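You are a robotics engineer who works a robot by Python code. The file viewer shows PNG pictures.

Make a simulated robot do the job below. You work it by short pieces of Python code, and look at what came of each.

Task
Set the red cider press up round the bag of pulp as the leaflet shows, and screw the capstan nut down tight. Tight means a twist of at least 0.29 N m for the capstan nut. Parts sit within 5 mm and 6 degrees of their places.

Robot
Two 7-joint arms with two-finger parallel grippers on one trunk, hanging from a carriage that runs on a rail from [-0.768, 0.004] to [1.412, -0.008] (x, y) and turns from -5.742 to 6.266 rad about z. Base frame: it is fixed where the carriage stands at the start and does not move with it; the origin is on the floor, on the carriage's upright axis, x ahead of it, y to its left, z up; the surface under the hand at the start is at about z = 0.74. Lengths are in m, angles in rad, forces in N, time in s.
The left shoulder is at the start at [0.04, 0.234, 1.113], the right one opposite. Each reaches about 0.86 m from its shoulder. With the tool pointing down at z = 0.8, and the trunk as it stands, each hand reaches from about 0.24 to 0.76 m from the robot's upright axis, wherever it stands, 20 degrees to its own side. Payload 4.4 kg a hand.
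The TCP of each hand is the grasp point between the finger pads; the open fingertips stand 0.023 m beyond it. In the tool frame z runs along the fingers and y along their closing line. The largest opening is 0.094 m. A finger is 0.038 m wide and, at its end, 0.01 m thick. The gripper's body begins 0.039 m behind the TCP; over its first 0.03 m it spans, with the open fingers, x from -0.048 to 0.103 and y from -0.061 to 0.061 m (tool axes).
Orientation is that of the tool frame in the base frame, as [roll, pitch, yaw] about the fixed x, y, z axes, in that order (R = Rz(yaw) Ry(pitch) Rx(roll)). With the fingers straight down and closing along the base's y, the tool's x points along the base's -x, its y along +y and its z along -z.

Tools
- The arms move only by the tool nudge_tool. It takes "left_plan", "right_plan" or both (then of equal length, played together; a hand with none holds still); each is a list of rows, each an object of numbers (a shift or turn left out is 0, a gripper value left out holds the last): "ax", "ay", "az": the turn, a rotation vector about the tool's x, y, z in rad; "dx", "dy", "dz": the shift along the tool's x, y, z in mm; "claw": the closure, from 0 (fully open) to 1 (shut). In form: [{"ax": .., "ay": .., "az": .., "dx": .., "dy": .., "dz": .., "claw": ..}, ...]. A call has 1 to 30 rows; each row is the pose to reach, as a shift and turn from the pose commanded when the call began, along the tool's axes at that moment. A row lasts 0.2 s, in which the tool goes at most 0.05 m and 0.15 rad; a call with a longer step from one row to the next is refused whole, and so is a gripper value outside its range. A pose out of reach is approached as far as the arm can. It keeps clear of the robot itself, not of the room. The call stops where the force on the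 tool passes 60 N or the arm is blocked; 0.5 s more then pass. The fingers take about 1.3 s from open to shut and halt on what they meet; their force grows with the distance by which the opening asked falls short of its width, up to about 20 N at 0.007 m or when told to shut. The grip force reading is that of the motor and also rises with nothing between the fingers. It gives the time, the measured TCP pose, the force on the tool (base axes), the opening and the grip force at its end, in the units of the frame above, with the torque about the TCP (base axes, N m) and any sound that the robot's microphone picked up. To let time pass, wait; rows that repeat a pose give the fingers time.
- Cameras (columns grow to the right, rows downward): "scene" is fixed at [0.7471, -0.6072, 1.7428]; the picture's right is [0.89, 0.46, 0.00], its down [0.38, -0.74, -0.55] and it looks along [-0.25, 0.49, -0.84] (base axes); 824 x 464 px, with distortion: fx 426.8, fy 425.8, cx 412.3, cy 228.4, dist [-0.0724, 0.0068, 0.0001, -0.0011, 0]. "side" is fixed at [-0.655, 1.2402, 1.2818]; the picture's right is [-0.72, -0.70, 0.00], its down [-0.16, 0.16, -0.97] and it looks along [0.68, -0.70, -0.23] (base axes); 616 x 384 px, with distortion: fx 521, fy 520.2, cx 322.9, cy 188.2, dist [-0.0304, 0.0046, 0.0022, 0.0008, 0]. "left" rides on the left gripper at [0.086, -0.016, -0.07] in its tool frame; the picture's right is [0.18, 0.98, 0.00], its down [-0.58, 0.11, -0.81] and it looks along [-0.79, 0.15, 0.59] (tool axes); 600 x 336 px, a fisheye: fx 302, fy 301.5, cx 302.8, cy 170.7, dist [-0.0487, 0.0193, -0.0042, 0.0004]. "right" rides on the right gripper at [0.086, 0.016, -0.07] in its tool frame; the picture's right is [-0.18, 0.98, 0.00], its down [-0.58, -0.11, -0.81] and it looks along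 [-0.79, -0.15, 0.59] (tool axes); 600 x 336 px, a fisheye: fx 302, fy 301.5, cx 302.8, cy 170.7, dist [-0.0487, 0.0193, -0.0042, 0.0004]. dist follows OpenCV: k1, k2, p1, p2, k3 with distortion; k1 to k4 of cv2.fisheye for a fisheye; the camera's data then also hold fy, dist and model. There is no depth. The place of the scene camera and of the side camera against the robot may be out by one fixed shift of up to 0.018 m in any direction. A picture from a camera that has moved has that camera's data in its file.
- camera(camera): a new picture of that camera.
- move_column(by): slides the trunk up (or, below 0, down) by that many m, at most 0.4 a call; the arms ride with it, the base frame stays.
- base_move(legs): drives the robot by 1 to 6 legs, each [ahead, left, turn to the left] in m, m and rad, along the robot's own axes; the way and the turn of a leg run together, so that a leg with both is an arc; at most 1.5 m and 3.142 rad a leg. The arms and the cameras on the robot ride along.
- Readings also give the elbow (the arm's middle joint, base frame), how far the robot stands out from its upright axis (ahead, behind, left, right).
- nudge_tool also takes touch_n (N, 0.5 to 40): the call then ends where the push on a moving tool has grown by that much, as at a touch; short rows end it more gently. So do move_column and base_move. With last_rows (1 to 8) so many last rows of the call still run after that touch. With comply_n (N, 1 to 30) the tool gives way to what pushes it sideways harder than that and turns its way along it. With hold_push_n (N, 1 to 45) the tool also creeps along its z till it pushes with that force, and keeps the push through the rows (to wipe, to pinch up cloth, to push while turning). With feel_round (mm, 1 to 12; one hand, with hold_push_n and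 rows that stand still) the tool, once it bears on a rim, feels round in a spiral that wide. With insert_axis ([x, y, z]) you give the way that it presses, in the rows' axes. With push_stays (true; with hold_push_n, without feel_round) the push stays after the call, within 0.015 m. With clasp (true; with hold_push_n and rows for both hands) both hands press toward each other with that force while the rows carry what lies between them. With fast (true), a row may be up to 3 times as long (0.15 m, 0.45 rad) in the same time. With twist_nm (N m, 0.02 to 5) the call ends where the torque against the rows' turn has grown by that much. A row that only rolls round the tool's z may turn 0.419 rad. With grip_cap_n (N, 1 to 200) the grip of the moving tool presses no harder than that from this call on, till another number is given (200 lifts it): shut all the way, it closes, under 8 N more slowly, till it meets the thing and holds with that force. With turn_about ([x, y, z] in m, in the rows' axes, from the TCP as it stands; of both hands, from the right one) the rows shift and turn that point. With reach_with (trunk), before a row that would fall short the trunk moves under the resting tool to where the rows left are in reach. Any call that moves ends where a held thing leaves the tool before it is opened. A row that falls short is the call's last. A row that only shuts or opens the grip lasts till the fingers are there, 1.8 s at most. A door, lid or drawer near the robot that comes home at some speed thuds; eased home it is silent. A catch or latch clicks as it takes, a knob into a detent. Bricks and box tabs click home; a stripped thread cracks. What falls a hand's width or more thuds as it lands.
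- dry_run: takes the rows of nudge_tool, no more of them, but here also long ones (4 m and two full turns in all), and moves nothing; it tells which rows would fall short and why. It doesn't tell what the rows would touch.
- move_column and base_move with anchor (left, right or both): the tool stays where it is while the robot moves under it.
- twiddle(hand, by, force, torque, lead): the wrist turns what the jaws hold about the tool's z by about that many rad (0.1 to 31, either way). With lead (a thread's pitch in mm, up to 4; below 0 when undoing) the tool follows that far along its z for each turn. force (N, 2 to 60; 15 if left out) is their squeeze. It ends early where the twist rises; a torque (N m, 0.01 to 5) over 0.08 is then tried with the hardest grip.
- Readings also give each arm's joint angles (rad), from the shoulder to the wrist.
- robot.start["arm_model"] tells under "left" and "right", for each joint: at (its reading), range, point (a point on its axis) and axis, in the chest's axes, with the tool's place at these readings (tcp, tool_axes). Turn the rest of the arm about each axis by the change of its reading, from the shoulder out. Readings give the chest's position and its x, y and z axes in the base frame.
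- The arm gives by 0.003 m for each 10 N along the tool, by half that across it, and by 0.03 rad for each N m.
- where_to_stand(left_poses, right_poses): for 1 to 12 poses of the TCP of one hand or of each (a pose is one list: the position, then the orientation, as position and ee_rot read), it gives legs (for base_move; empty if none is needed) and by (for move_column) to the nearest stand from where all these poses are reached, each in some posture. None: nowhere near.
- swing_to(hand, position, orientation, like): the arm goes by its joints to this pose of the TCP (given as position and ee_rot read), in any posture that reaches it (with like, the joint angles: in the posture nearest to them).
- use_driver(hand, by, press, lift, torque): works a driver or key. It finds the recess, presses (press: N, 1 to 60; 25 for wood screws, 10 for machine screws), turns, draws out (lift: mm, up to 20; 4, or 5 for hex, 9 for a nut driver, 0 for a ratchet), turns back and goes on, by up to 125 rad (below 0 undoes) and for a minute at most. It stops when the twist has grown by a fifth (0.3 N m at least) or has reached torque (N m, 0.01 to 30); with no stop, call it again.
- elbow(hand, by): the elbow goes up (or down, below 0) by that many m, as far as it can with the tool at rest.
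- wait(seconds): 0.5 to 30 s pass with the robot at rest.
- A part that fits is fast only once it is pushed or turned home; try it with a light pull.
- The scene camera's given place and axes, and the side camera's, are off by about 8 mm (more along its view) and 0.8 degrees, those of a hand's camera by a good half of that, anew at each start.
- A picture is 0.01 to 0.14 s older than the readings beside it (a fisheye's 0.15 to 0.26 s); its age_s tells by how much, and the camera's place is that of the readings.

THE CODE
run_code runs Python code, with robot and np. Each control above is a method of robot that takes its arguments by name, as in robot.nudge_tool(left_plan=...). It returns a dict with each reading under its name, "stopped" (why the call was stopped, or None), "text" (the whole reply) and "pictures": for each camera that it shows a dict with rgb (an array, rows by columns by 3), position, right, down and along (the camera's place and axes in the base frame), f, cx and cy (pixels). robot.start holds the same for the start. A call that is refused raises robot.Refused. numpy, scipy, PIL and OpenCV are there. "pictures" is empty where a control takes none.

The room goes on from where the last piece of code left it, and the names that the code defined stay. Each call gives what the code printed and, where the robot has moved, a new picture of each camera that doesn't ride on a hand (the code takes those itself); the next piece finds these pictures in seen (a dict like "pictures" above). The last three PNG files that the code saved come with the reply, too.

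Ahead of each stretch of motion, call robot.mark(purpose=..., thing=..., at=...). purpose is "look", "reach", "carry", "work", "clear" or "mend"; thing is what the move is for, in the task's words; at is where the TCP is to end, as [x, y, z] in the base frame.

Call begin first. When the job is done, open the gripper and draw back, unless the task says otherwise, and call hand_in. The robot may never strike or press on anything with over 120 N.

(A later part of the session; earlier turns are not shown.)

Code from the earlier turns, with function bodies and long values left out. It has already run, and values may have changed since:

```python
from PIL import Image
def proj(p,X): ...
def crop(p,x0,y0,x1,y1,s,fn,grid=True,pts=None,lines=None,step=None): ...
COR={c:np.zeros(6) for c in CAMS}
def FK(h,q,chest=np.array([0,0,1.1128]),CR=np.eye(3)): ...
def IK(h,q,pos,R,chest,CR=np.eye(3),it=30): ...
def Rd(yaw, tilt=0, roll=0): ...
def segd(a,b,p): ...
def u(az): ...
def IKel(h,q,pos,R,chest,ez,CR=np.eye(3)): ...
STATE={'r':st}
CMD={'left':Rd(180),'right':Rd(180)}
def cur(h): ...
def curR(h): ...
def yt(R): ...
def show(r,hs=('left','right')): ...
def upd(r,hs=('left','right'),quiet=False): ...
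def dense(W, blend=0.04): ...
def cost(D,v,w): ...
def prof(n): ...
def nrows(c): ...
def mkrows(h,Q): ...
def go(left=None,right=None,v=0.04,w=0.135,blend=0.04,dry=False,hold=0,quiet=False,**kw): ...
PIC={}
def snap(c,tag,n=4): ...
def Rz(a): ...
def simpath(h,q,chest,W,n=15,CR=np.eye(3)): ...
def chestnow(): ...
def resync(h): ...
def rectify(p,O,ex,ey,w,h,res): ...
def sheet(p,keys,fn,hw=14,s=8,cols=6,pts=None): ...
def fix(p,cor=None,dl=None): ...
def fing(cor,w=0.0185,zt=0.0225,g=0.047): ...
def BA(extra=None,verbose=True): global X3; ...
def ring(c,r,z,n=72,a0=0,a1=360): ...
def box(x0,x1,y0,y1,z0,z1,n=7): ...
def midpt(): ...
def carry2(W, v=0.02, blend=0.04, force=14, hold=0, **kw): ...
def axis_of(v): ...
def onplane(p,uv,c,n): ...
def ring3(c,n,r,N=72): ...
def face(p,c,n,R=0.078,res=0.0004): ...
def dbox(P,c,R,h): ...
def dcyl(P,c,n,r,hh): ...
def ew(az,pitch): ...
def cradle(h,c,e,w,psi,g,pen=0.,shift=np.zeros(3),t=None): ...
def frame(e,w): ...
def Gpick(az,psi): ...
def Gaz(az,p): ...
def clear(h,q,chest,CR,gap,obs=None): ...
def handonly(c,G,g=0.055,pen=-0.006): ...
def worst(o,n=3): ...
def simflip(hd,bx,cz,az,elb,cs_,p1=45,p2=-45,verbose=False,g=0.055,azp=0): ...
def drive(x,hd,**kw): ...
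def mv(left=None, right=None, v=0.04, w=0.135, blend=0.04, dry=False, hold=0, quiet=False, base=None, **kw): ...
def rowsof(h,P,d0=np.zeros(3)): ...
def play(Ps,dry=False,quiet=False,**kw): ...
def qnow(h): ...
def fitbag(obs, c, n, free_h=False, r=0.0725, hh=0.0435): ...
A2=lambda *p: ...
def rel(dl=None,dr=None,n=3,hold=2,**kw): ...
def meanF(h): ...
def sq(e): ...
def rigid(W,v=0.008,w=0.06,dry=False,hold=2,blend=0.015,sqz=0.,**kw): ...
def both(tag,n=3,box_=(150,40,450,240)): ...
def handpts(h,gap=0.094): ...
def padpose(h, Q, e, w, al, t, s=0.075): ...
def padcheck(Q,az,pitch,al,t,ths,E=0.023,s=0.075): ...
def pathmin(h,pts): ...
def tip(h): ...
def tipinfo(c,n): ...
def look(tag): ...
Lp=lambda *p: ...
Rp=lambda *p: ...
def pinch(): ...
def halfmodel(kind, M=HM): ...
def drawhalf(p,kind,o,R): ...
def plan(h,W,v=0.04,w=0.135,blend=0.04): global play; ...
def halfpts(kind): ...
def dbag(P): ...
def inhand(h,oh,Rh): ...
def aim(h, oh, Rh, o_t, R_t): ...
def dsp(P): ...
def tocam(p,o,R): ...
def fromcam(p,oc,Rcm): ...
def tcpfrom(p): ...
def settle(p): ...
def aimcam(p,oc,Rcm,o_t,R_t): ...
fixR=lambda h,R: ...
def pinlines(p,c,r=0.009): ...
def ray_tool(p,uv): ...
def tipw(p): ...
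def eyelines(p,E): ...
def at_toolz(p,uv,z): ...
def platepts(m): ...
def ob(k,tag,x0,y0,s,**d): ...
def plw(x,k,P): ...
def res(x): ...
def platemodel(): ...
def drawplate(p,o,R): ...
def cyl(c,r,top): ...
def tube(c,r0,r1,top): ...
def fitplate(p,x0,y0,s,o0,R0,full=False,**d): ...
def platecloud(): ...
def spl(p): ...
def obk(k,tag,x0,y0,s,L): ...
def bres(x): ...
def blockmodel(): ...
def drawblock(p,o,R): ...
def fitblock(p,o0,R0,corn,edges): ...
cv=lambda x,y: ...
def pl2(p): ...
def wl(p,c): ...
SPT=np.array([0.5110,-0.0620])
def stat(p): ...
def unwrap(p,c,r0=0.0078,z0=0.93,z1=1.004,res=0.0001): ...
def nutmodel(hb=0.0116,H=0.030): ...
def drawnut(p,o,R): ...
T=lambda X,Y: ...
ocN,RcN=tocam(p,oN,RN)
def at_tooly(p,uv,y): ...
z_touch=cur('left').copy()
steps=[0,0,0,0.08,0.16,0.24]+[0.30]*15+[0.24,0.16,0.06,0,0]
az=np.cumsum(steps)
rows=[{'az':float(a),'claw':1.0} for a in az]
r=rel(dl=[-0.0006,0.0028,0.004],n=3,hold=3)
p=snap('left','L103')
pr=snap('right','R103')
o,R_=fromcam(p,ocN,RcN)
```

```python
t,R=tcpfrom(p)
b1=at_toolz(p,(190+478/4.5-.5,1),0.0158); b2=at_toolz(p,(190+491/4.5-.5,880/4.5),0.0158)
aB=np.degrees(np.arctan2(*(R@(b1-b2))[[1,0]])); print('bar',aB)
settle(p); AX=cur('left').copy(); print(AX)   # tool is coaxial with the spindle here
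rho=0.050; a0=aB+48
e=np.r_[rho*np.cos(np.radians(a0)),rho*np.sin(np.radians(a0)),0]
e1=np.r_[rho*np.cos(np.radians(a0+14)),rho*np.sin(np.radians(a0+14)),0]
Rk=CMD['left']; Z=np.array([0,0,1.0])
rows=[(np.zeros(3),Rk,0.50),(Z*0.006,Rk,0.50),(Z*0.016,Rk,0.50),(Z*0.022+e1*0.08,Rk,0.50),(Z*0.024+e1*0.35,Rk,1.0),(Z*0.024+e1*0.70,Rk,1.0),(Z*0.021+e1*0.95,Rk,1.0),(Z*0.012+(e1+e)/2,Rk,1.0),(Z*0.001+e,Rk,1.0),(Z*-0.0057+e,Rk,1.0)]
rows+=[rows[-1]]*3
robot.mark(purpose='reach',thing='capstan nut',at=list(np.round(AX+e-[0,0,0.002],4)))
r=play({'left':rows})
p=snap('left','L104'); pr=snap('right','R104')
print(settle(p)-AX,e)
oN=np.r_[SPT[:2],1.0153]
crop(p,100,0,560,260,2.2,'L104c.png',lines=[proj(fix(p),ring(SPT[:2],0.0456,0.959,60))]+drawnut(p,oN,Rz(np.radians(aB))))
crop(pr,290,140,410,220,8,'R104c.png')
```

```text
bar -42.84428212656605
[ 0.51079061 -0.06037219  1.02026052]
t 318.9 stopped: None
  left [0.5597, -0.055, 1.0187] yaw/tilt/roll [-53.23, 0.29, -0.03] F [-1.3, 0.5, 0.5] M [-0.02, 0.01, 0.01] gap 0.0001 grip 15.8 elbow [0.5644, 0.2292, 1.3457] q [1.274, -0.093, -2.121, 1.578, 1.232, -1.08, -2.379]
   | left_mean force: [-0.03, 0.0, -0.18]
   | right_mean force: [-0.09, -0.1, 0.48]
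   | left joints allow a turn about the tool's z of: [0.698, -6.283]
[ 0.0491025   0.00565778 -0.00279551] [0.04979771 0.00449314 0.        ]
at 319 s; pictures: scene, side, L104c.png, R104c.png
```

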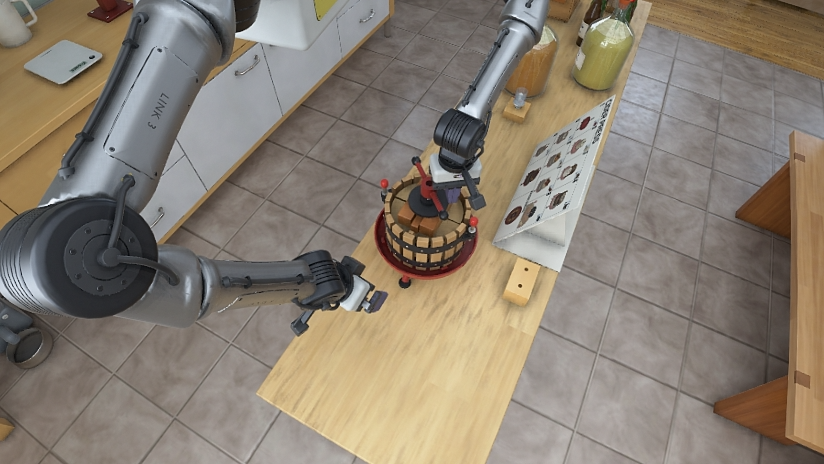

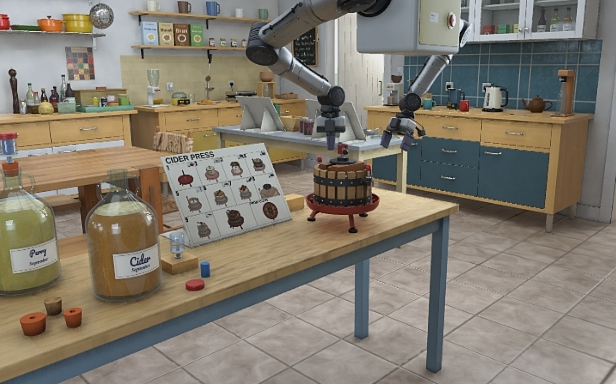

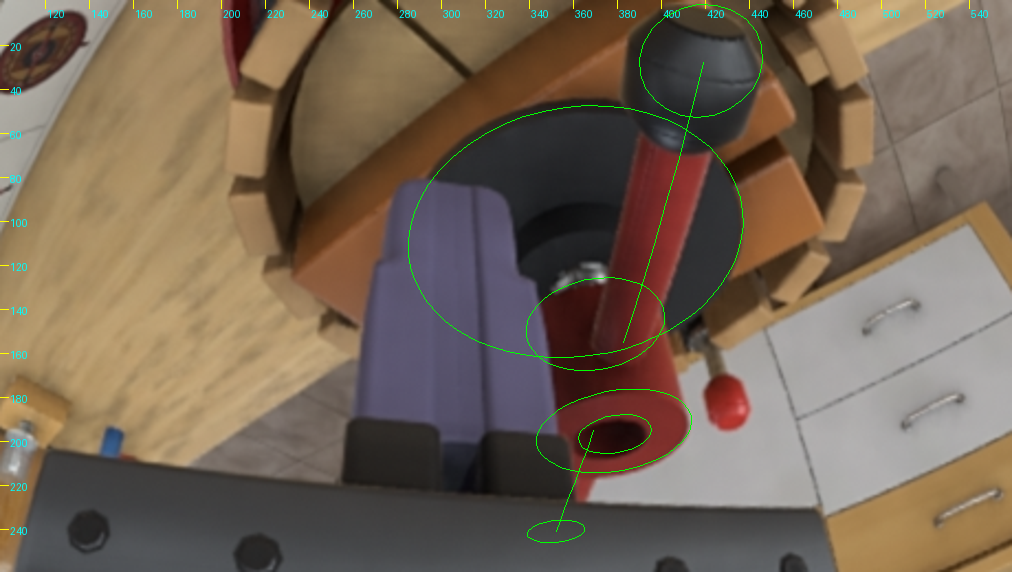

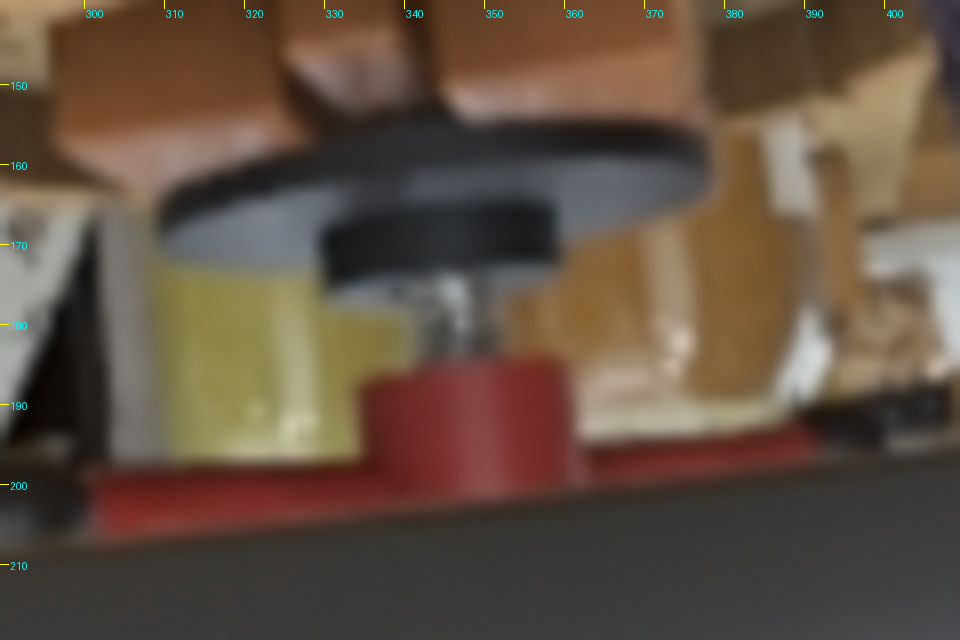

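```python
CK={'a':a0,'c':np.zeros(2)}
def crank(steps,lead=0.004,dc=(0,0),rho_new=None,hold=3,dry=False,**kw):
    a_0=CK['a']; r0=CK.get('rho',rho); r1=rho_new or r0
    A=a_0-np.cumsum(steps); n=len(A); s=np.minimum(1,np.arange(1,n+1)/min(n,4))
    U=lambda a:np.r_[np.cos(np.radians(a)),np.sin(np.radians(a)),0]
    rows=[((r0+(r1-r0)*s_)*U(a)-r0*U(a_0)+np.r_[np.array(dc)*s_,-(a_0-a)/360*lead],CMD['left'],1.0) for a,s_ in zip(A,s)]
    rows+=[rows[-1]]*hold
    r=play({'left':rows},dry=dry,**kw)
    if not dry:
        CK['rho']=r1
        if not r['stopped']: CK['a']=A[-1]
        else:
            d=cur('left')-AX; a=np.degrees(np.arctan2(d[1],d[0])); print('stopped at angle',a)
    return r
def twist():
    r=STATE['r']; F=meanF('left'); M=np.array(r['left_ft_torque']); d=cur('left')-np.r_[SPT[:2],0]
    return M[2]+d[0]*F[1]-d[1]*F[0]
steps=[5,8,10,12,16,20]+[22]*8+[19,14,7,3]; print(sum(steps))
crank(steps,dc=(0.0003,-0.0008),dry=True)
aE=np.radians(a0-sum(steps))
robot.mark(purpose='work',thing='capstan nut',at=list(np.round(AX+[rho*np.cos(aE),rho*np.sin(aE),-0.005],4)))
r=crank(steps,dc=(0.0003,-0.0008))
p=snap('left','L105'); pr=snap('right','R105')
print(settle(p)-AX,CK,twist())
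oN=np.r_[SPT[:2],1.0153-0.003]
crop(p,100,0,560,260,2.2,'L105c.png',lines=[proj(fix(p),ring(SPT[:2],0.0456,0.959,60))]+drawnut(p,oN,Rz(np.radians(CK['a']-28))))
crop(pr,290,140,410,220,8,'R105c.png')
```

```text
290
21 rows: every row is in reach
t 323.2 stopped: None
  left [0.5223, -0.0137, 1.017] yaw/tilt/roll [-53.23, 0.29, -0.03] F [0.1, 0.3, 0.1] M [0.0, -0.01, -0.01] gap 0.0001 grip 15.8 elbow [0.5596, 0.2695, 1.3367] q [1.262, 0.021, -2.142, 1.77, 1.11, -1.108, -2.267]
   | left_mean force: [-0.97, 0.37, -0.04]
   | right_mean force: [-0.18, 0.11, -0.18]
   | left joints allow a turn about the tool's z of: [0.873, -6.283]
[ 0.01229249  0.04736105 -0.00384393] {'a': np.float64(-284.84428212656604), 'c': array([0., 0.]), 'rho': 0.05} 0.04198993618533857
at 323 s; pictures: scene, side, L105c.png, R105c.png
```

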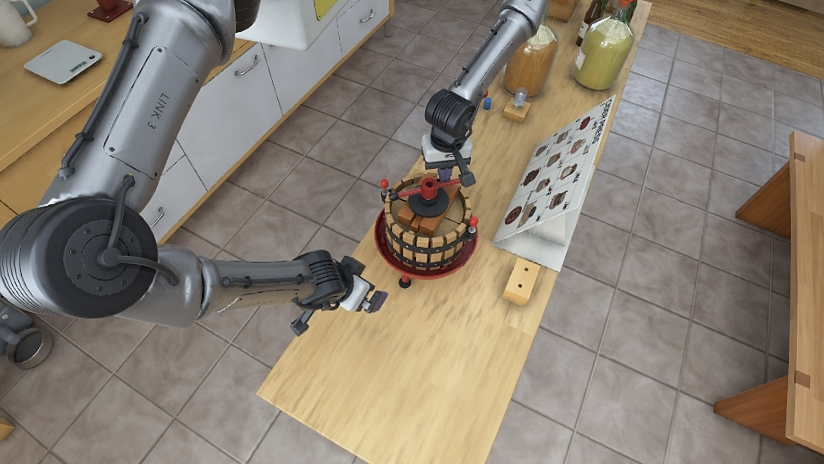

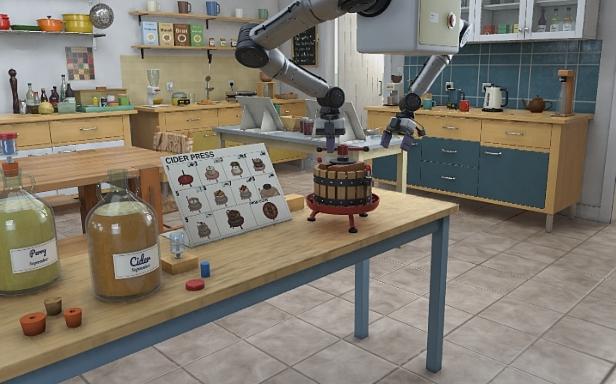

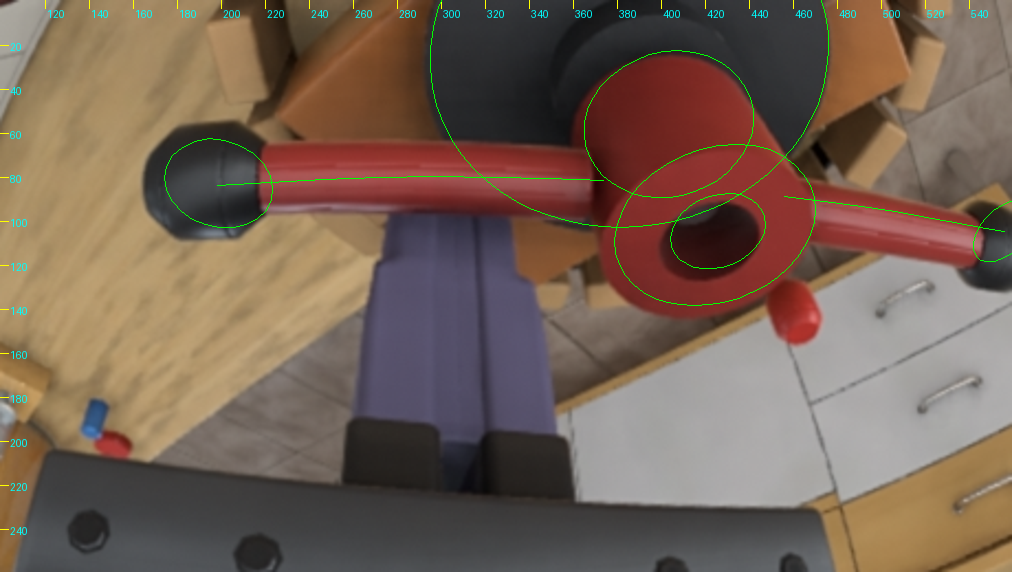

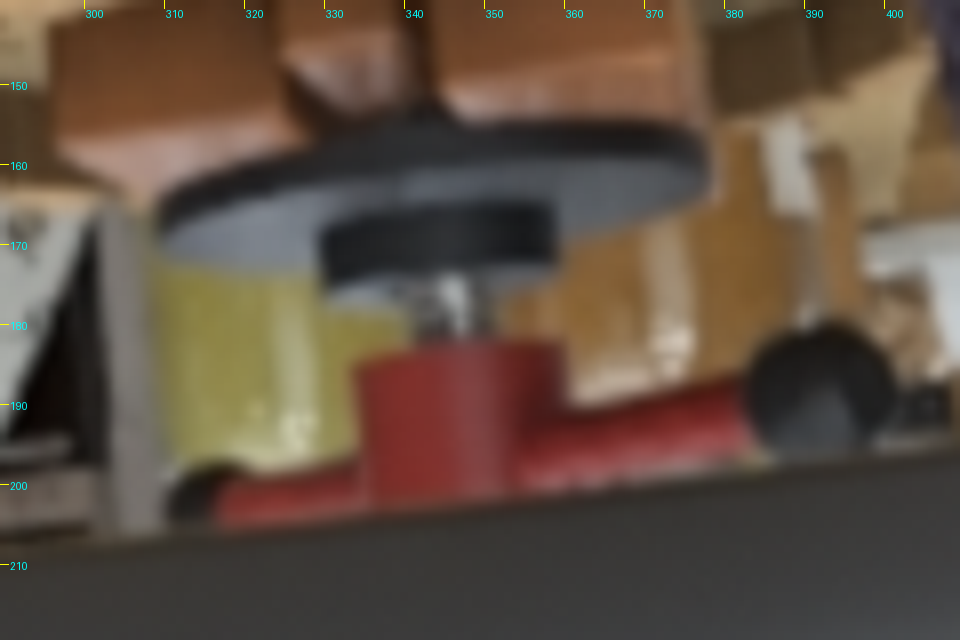

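```python
from scipy.ndimage import map_coordinates
def prof_y(pp,x0,x1,y0,y1):
    im=pp['rgb'].astype(float); return im[y0:y1,x0:x1].mean(1)
for tag in ('R101','R104','R105'):
    P_=prof_y(PIC[tag],335,339,168,200); print(tag); print(np.round(P_[:,1]).astype(int))
for tag in ('R101','R104','R105'):
    P_=prof_y(PIC[tag],354,358,166,198); print(tag); print(np.round(P_[:,1]).astype(int))
f=fix(pr)
for z in (0.971,0.982,0.985):
    for rr in (0.018,0.020):
        L=np.array(proj(f,ring(SPT[:2],rr,z,200))); 
        m=(np.abs(L[:,0]-336.5)<0.6); m2=(np.abs(L[:,0]-355.5)<0.6)
        print(z,rr,L[:,0].min().round(1),L[:,0].max().round(1),L[m,1].min().round(2),L[m,1].max().round(2),L[m2,1].min().round(2),L[m2,1].max().round(2))
```

```text
R101
[ 33  34  35  34  34  43  73 104 121 130 134 134 128 124 123 123 124 123
 123 123 124 128 130 130 132 136 138 138 126  93  61  49]
R104
[ 31  31  32  32  32  37  59  88 109 118 124 125 120 116 116 116 118 114
  96  70  49  42  42  42  42  42  42  43  41  32  28  29]
R105
[ 34  34  36  36  36  42  64  94 117 127 131 130 124 121 119 110  88  65
  52  48  48  48  49  50  50  50  50  50  50  50  50  51]
R101
[ 32  31  31  32  31  30  51  88 106 106 102  97  98  98 100 101 100 100
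 101 103 107 115 128 144 152 150 136 122  93  58  39  30]
R104
[ 30  28  29  30  28  28  47  81  99 101  98  94  92  94  94  94  92  86
  72  55  45  43  44  43  44  44  44  44  44  45  45  45]
R105
[30 27 28 28 27 27 44 74 91 94 94 93 92 94 94 87 66 43 35 34 33 32 31 31
 30 30 29 29 31 33 37 44]
0.971 0.018 331.4 359.0 174.68 177.56 172.73 175.26
0.971 0.02 329.9 360.5 174.44 177.8 172.44 175.51
0.982 0.018 332.3 360.0 183.6 185.7 181.41 183.61
0.982 0.02 330.8 361.5 183.36 185.9 181.19 183.82
0.985 0.018 332.6 360.2 185.98 187.93 183.79 185.89
0.985 0.02 331.0 361.8 185.83 188.13 183.58 186.03
at 323 s; pictures: none, as the robot has not moved
```

```python
steps=[6,12,18]+[24]*22+[19,12,5]; print(sum(steps),len(steps))
aE=np.radians(CK['a']-sum(steps))
robot.mark(purpose='work',thing='capstan nut',at=list(np.round(AX+[rho*np.cos(aE),rho*np.sin(aE),-0.0115],4)))
r=crank(steps,rho_new=0.051,hold=2)
p=snap('left','L106'); pr=snap('right','R106')
print(settle(p)-AX,CK,twist())
def edges(pp):
    out=[]
    for x0,x1 in ((335,339),(354,358)): out.append(np.round(prof_y(pp,x0,x1,166,192)[:,1]).astype(int))
    return out
for e_ in edges(pr): print(e_)
oN=np.r_[SPT[:2],0.9827+0.030-600/360*0.004]
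crop(p,60,0,560,260,2,'L106c.png',lines=[proj(fix(p),ring(SPT[:2],0.0456,0.959,60))]+drawnut(p,oN,Rz(np.radians(CK['a']-28))))
crop(pr,290,140,410,220,8,'R106c.png')
```

```text
600 28
t 329.3 stopped: None
  left [0.4606, -0.076, 1.0092] yaw/tilt/roll [-53.23, 0.29, -0.03] F [0.6, -0.8, 0.5] M [-0.01, -0.02, -0.01] gap 0.0001 grip 15.8 elbow [0.5483, 0.2075, 1.3039] q [1.148, -0.127, -2.124, 1.749, 1.038, -1.21, -2.122]
   | left_mean force: [0.35, -0.59, 0.45]
   | right_mean force: [-0.23, 0.14, 0.06]
   | left joints allow a turn about the tool's z of: [1.047, -5.585]
[-0.0490664  -0.01482109 -0.01210991] {'a': np.float64(-884.844282126566), 'c': array([0., 0.]), 'rho': 0.051} 0.02369036474657884
[53 36 30 32 33 34 33 38 52 73 90 95 86 67 47 39 38 39 40 39 40 41 42 44
 43 43]
[27 26 27 26 26 25 38 62 77 82 79 56 36 32 34 33 33 32 32 33 33 34 34 34
 34 34]
at 329 s; pictures: scene, side, L106c.png, R106c.png
```

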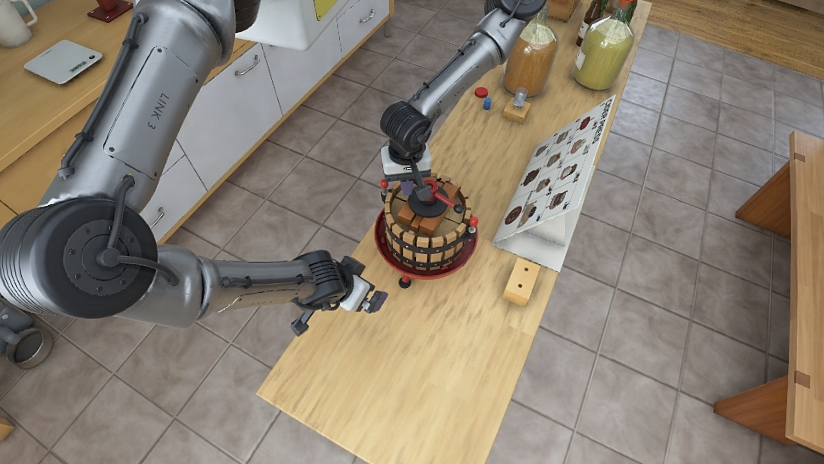

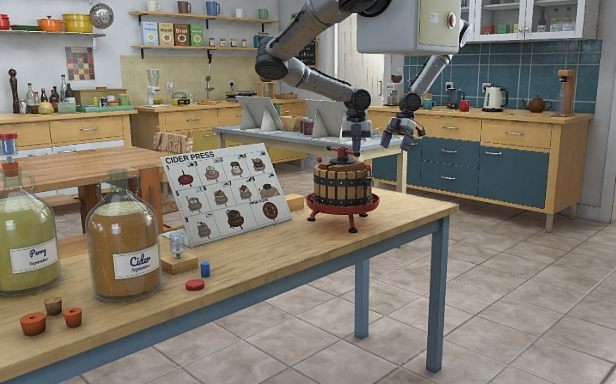

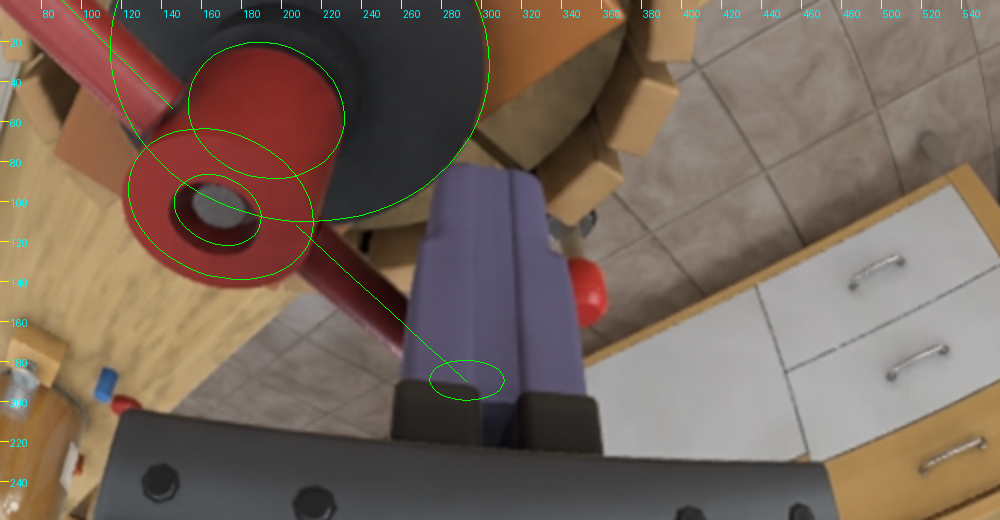

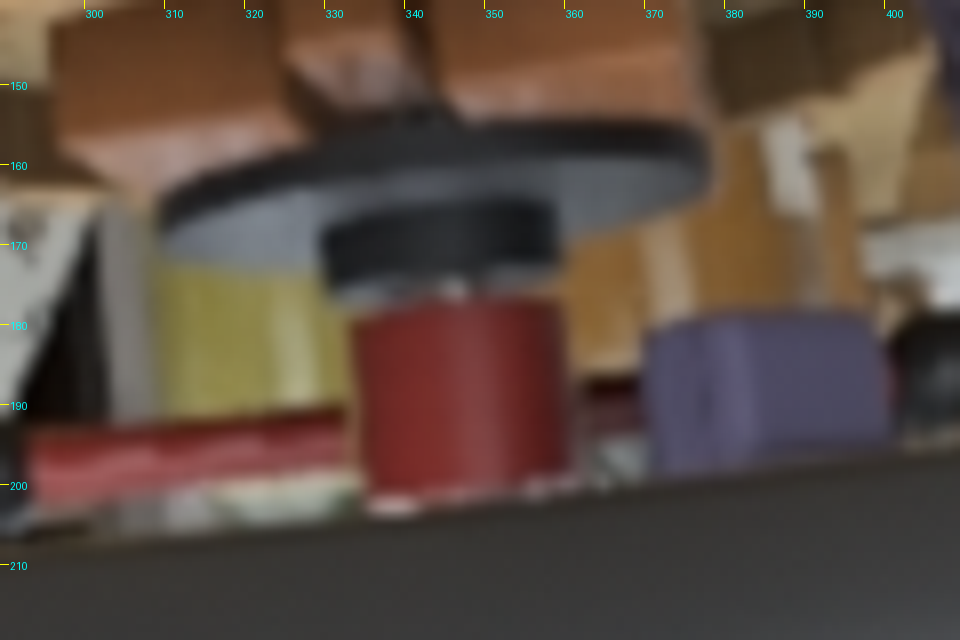

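```python
steps=[6,12,18]+[24]*12+[21,16,11,6,2]; print(sum(steps),len(steps))
aE=np.radians(CK['a']-sum(steps))
robot.mark(purpose='work',thing='capstan nut',at=list(np.round(AX+[rho*np.cos(aE),rho*np.sin(aE),-0.016],4)))
r=crank(steps,hold=2)
p=snap('left','L107'); pr=snap('right','R107')
print(settle(p)-AX,CK,twist())
for e_ in edges(pr): print(e_)
oN=np.r_[SPT[:2],0.9763+0.030-380/360*0.004]
crop(p,60,0,560,260,2,'L107c.png',lines=[proj(fix(p),ring(SPT[:2],0.0456,0.959,60))]+drawnut(p,oN,Rz(np.radians(CK['a']-28))))
crop(pr,290,140,410,220,8,'R107c.png')
```

```text
380 20
t 333.8 stopped: None
  left [0.4576, -0.0596, 1.0065] yaw/tilt/roll [-53.17, -0.34, 0.03] F [1.4, -6.4, 0.1] M [-0.09, -0.01, -0.03] gap 0.0001 grip 15.3 elbow [0.5454, 0.2291, 1.2943] q [1.133, -0.075, -2.122, 1.792, 0.991, -1.218, -2.119]
   | left_mean force: [1.25, -5.52, 1.17]
   | right_mean force: [-0.26, -0.2, 0.19]
   | left joints allow a turn about the tool's z of: [1.047, -5.585]
[-0.05204753  0.00149918 -0.01430737] {'a': np.float64(-1264.844282126566), 'c': array([0., 0.]), 'rho': 0.051} 0.2545494505512741
[56 38 31 32 33 33 33 34 40 46 46 39 34 32 34 35 36 37 37 38 36 34 32 33
 34 36]
[30 28 30 30 30 28 34 47 47 39 35 35 36 36 38 38 37 37 38 38 39 39 40 40
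 41 42]
at 334 s; pictures: scene, side, L107c.png, R107c.png
```

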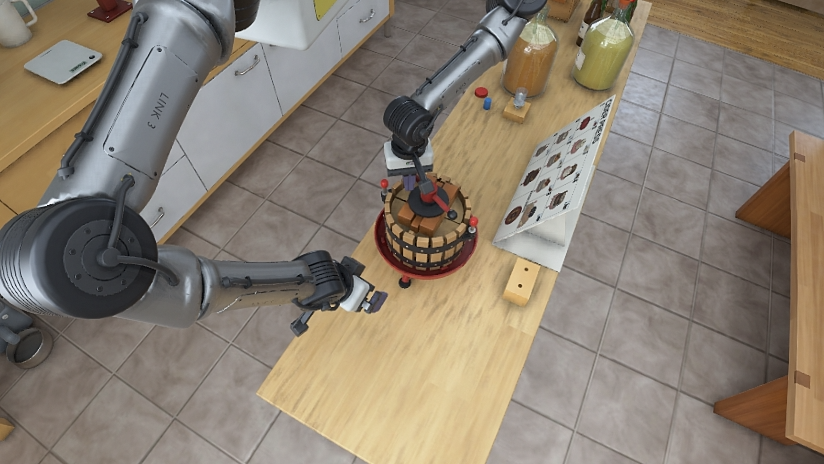

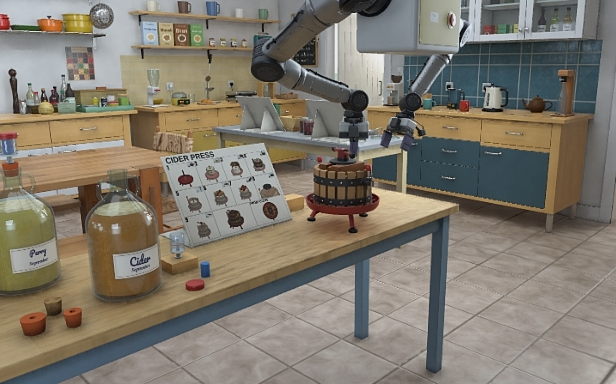

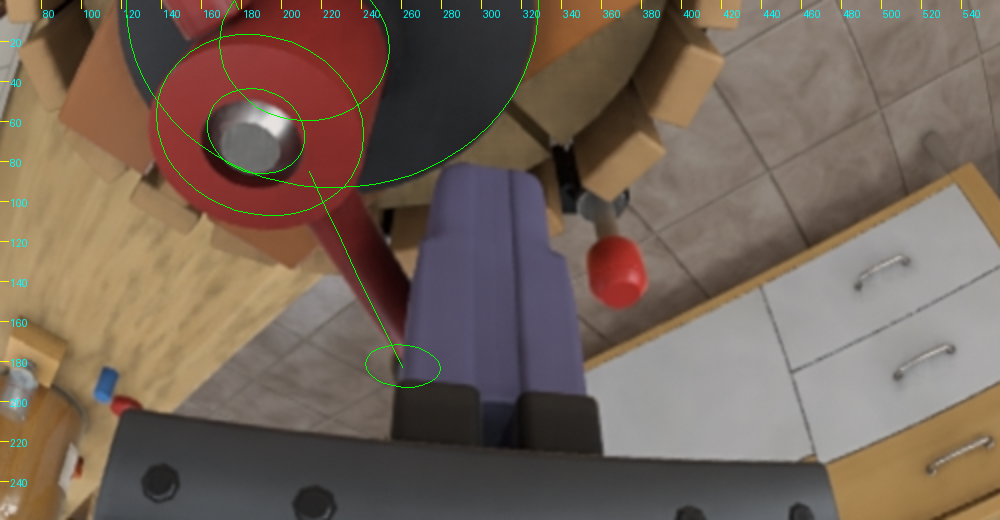

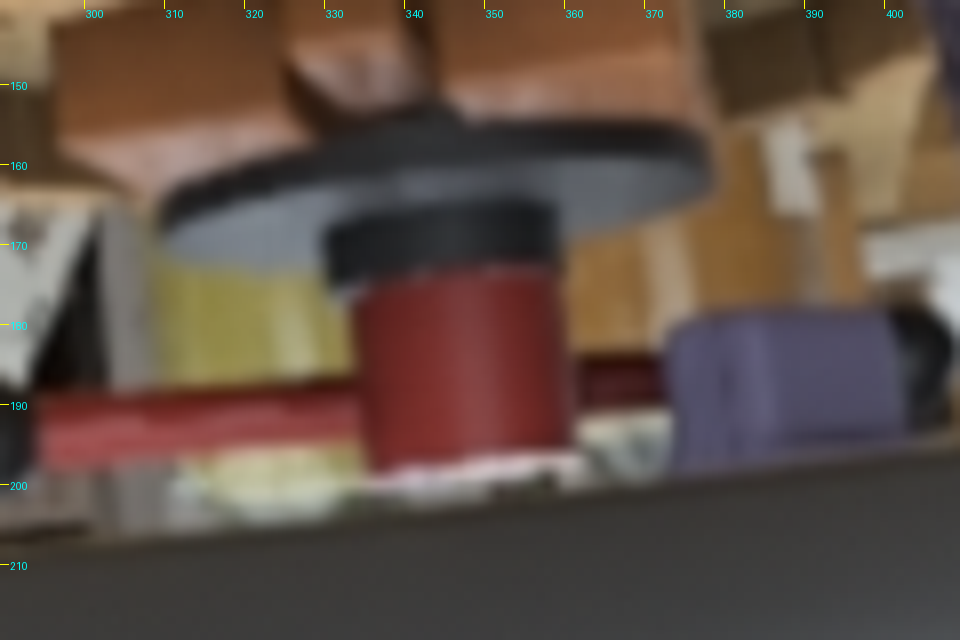

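```python
import cv2
def shift(a,b,x0,y0,x1,y1):
    A=cv2.cvtColor(a['rgb'][y0:y1,x0:x1],cv2.COLOR_RGB2GRAY).astype(np.float32); B=cv2.cvtColor(b['rgb'][y0:y1,x0:x1],cv2.COLOR_RGB2GRAY).astype(np.float32)
    Wm=np.eye(2,3,dtype=np.float32); cc,Wm=cv2.findTransformECC(A,B,Wm,cv2.MOTION_TRANSLATION,(3,100,1e-6),None,1); return np.round(Wm[:,2],2),round(cc,3)
for tag in ('R101','R102','R103','R105','R106','R107'):
    print(tag,'basket',shift(PIC['R100'],PIC[tag],275,85,395,135),'washer',shift(PIC['R100'],PIC[tag],305,150,380,171),'leaflet',shift(PIC['R100'],PIC[tag],215,150,252,205))
print(STATE['r']['text'][:420])
ps=snap('scene','S107'); crop(ps,365,150,495,295,6.5,'S107c.png')
print(shift(PIC['S100'],ps,385,232,470,290))
```

```text
R101 basket (array([0.01, 0.14], dtype=float32), 0.997) washer (array([0.12, 0.09], dtype=float32), 0.994) leaflet (array([0.01, 0.06], dtype=float32), 0.999)
R102 basket (array([ 0.04, -0.12], dtype=float32), 0.996) washer (array([0.14, 0.02], dtype=float32), 0.993) leaflet (array([-0.08, -0.13], dtype=float32), 0.995)
R103 basket (array([0.02, 0.12], dtype=float32), 0.996) washer (array([-0.06,  0.07], dtype=float32), 0.994) leaflet (array([ 0.03, -0.03], dtype=float32), 0.999)
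R105 basket (array([0.28, 0.54], dtype=float32), 0.992) washer (array([0.28, 0.29], dtype=float32), 0.967) leaflet (array([0.32, 0.08], dtype=float32), 0.974)
R106 basket (array([0.52, 0.36], dtype=float32), 0.984) washer (array([0.47, 0.14], dtype=float32), 0.975) leaflet (array([ 0.46, -0.04], dtype=float32), 0.955)
R107 basket (array([0.8, 0.6], dtype=float32), 0.992) washer (array([0.67, 0.2 ], dtype=float32), 0.98) leaflet (array([ 0.78, -0.02], dtype=float32), 0.995)
time: 333.8
left_position: [0.4576, -0.0596, 1.0065]
left_ee_rot: [3.141, -0.006, -0.928]
left_ft_force: [1.4, -6.4, 0.1]
left_mean force: [1.25, -5.52, 1.17]
left_ft_torque: [-0.09, -0.01, -0.03]
left_finger_gap: 0.0001
left_grasp_force: 15.3
left_joint angles: [1.133, -0.075, -2.122, 1.792, 0.991, -1.218, -2.119]
left_elbow: [0.5454, 0.2291, 1.2943]
right_position: [0.4891, -0.3362, 0.9982]
right_ee_rot: [3.136, 0.
(array([ 0.  , -0.01], dtype=float32), 0.996)
at 334 s; pictures: S107c.png
```

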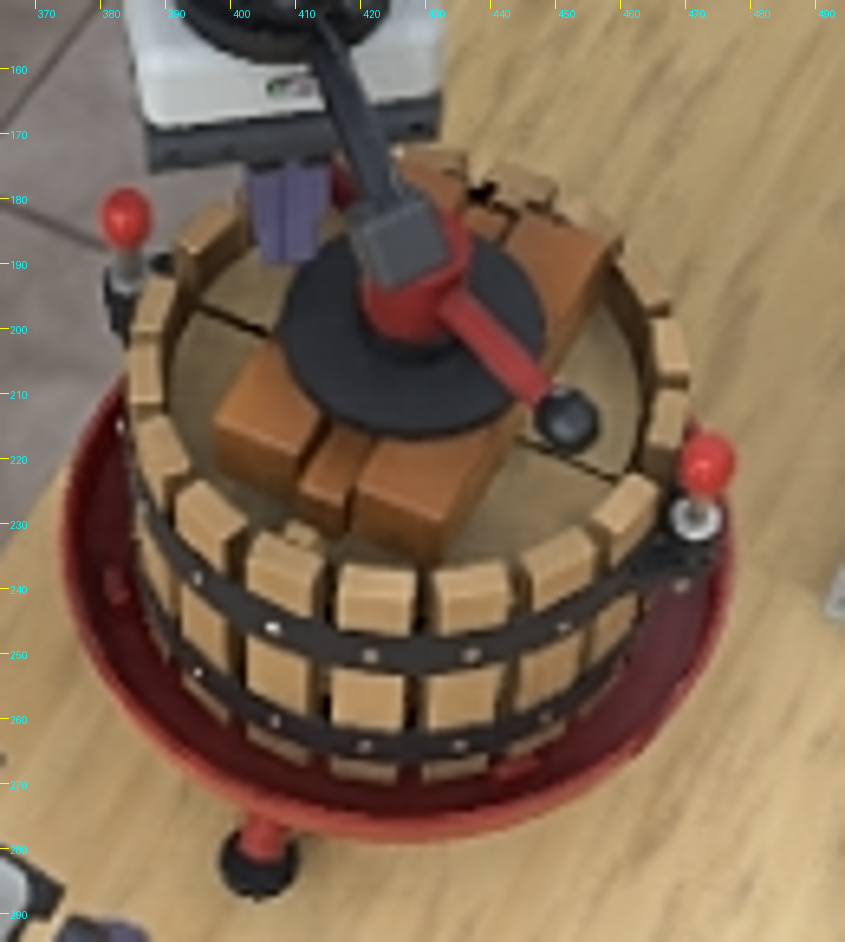

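```python
aE=np.radians(CK['a']-8)
robot.mark(purpose='work',thing='capstan nut',at=list(np.round(AX+[rho*np.cos(aE),rho*np.sin(aE),-0.015],4)))
r=crank([0.7,0.8,0.5],hold=3)
p=snap('left','L108')
d=settle(p)-AX; print(d,np.degrees(np.arctan2(d[1],d[0])),CK,twist())
print(shift(PIC['L107'],p,120,20,260,110))
```

```text
t 335.1 stopped: None
  left [0.4594, -0.059, 1.0064] yaw/tilt/roll [-53.17, -0.23, 0.15] F [-0.1, -5.6, 3.1] M [-0.02, 0.01, 0.02] gap 0.0001 grip 16.0 elbow [0.5455, 0.2295, 1.2994] q [1.133, -0.073, -2.122, 1.792, 0.993, -1.216, -2.121]
   | left_mean force: [0.15, -5.73, 3.9]
   | right_mean force: [-0.15, 0.21, 0.51]
   | left joints allow a turn about the tool's z of: [1.047, -5.585]
[-0.0511051   0.00176437 -0.01454596] 178.02268329685666 {'a': np.float64(-1266.844282126566), 'c': array([0., 0.]), 'rho': 0.051} 0.31352320352035407
(array([ 1.54, -0.73], dtype=float32), 0.991)
at 335 s; pictures: scene, side
```

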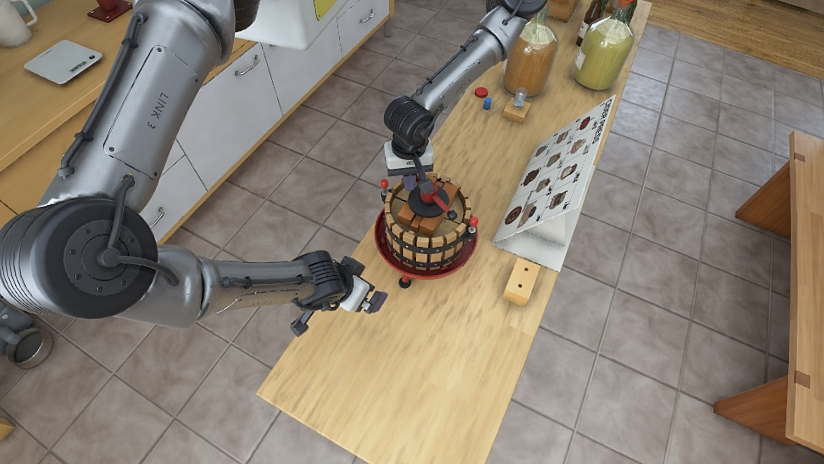

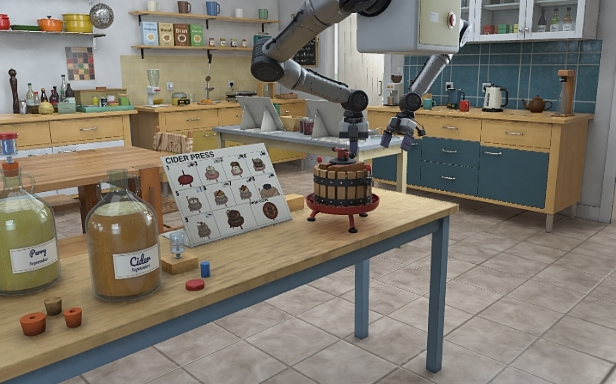

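```python
def barang(ps_):
    # angle of the near knob in the fixed scene camera
    im=ps_['rgb'].astype(float); x0,y0=440,203; sub=im[y0:y0+26,x0:x0+24]
    return sub
r=crank([1.0,1.5,1.0,0.5],lead=0.0,hold=3)
p=snap('left','L109')
d=settle(p)-AX; print(d,np.degrees(np.arctan2(d[1],d[0])),CK,twist())
print(shift(PIC['L108'],p,120,20,260,110))
ps=snap('scene','S109'); print('knob',shift(PIC['S107'],ps,445,207,459,221),'press',shift(PIC['S100'],ps,385,232,470,290))
a=crop(PIC['S107'],390,170,470,240,6,'a.png'); b=crop(ps,390,170,470,240,6,'b.png')
im=Image.new('RGB',(a.width*2,a.height)); im.paste(a,(0,0)); im.paste(b,(a.width,0)); im.save('ab.png')
import os; os.remove('a.png'); os.remove('b.png')
```

```text
t 336.6 stopped: None
  left [0.4605, -0.0569, 1.0063] yaw/tilt/roll [-53.23, -0.4, 0.15] F [0.6, -8.0, 0.2] M [-0.1, -0.02, 0.02] gap 0.0001 grip 15.7 elbow [0.5464, 0.2334, 1.2955] q [1.136, -0.065, -2.124, 1.799, 0.99, -1.211, -2.121]
   | left_mean force: [0.54, -8.68, 0.99]
   | right_mean force: [-0.14, 0.34, -0.11]
   | left joints allow a turn about the tool's z of: [1.222, -5.585]
[-0.05008823  0.00389714 -0.01448197] 175.5510362743002 {'a': np.float64(-1270.844282126566), 'c': array([0., 0.]), 'rho': 0.051} 0.4535998743310005
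(array([ 6.37, -3.35], dtype=float32), 0.935)
knob (array([-1.32,  0.73], dtype=float32), 0.839) press (array([0.03, 0.01], dtype=float32), 0.996)
at 337 s; pictures: scene, side, ab.png
```

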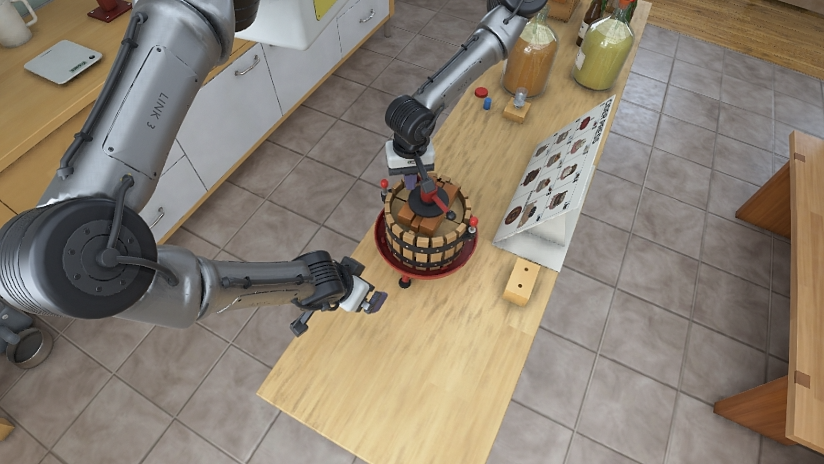

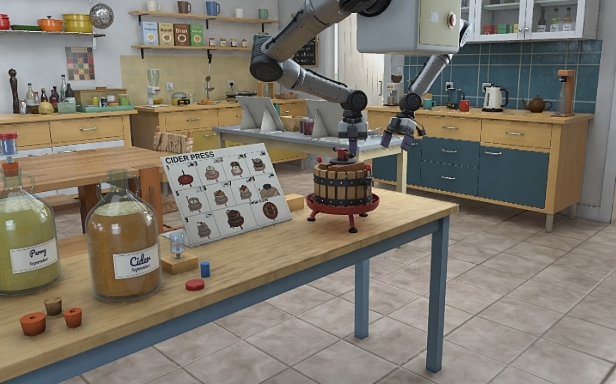

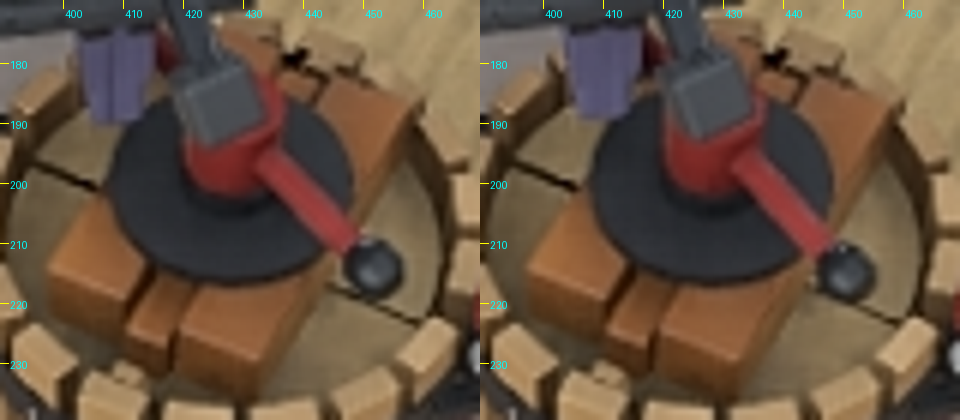

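```python
c0=cur('left'); Rk=CMD['left']
end=np.array([0.40,0.14,1.12])
W=[(c0+[-0.003,-0.011,0.002],Rk,1.0),(c0+[-0.004,-0.013,0.03],Rk,1.0),(c0+[-0.006,-0.010,0.06],Rk,1.0),(end,Rk,0.0)]
P=plan('left',W,v=0.03,blend=0.008)
for pp,R_,c_ in P: print(np.round(pp-c0,4),round(c_,2))
mv(left=W,v=0.03,blend=0.008,dry=True)
```

```text
[-0.0025 -0.0089  0.0028] 1.0
[-0.0038 -0.0125  0.0231] 1.0
[-0.0054 -0.0109  0.0511] 1.0
[-0.0112  0.0096  0.0652] 0.9
[-0.0182  0.0359  0.0721] 0.78
[-0.0251  0.0623  0.079 ] 0.65
[-0.0321  0.0886  0.0859] 0.52
[-0.0391  0.1149  0.0928] 0.4
[-0.0461  0.1412  0.0997] 0.27
[-0.053   0.1675  0.1066] 0.14
[-0.0583  0.1873  0.1118] 0.04
[-0.0607  0.1965  0.1142] 0.0
12 rows: every row is in reach
at 337 s; pictures: scene, side
```

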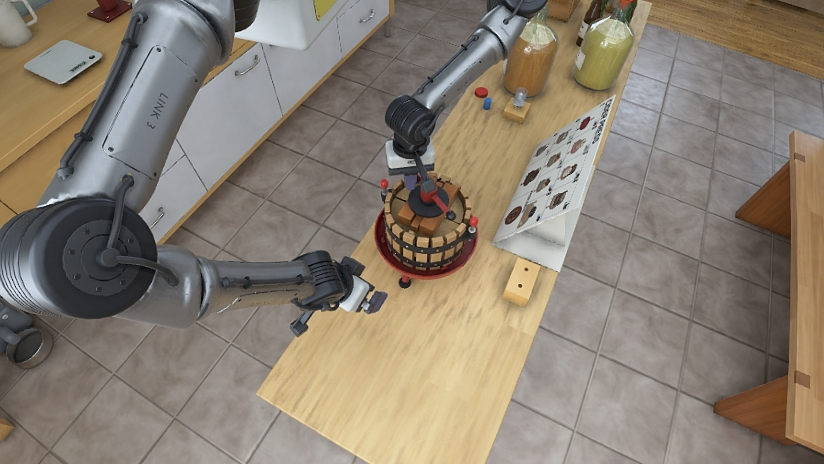

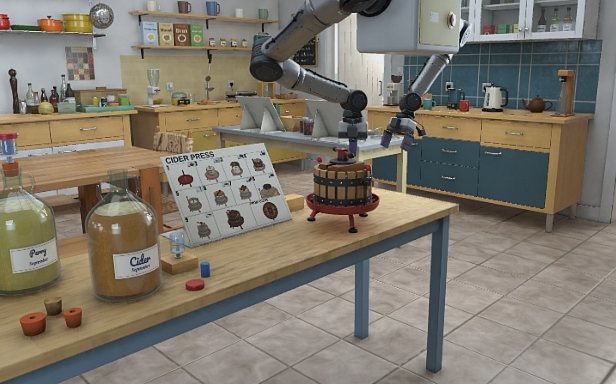

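```python
robot.mark(purpose='clear',thing='capstan nut',at=list(np.round(end,4)))
r=mv(left=W,v=0.03,blend=0.008,hold=2)
ps=snap('scene','S110',8); pr=snap('right','R110',8); pd=snap('side','D110',8)
print('knob',shift(PIC['S109'],ps,445,207,459,221),'vs 107',shift(PIC['S107'],ps,445,207,459,221),'press',shift(PIC['S100'],ps,385,232,470,290))
for e_ in edges(pr): print(e_)
crop(ps,365,150,495,295,6.5,'S110c.png')
crop(pr,250,100,430,215,5.5,'R110c.png')
crop(pd,150,125,400,250,4,'D110c.png')
```

```text
t 339.6 stopped: None
  left [0.3993, 0.1451, 1.1194] yaw/tilt/roll [-53.17, -0.11, -0.21] F [0.8, -0.7, 0.3] M [0.02, -0.01, 0.02] gap 0.0943 grip 0.1 elbow [0.5231, 0.4282, 1.3864] q [1.395, 0.459, -2.229, 2.517, 0.857, -1.309, -2.005]
   | left_mean force: [-0.35, 0.13, 0.01]
   | right_mean force: [-0.34, 0.05, 0.16]
   | left joints allow a turn about the tool's z of: [1.222, -5.585]
knob (array([-0.04, -0.03], dtype=float32), 0.982) vs 107 (array([-1.34,  0.82], dtype=float32), 0.796) press (array([ 0.01, -0.01], dtype=float32), 0.996)
[54 36 31 32 34 34 33 35 42 47 43 38 35 35 36 37 37 37 36 35 34 31 30 30
 31 33]
[31 28 29 30 30 28 34 46 46 38 35 35 36 37 38 38 38 39 39 39 39 40 41 41
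 42 42]
at 340 s; pictures: scene, side, S110c.png, R110c.png, D110c.png
```

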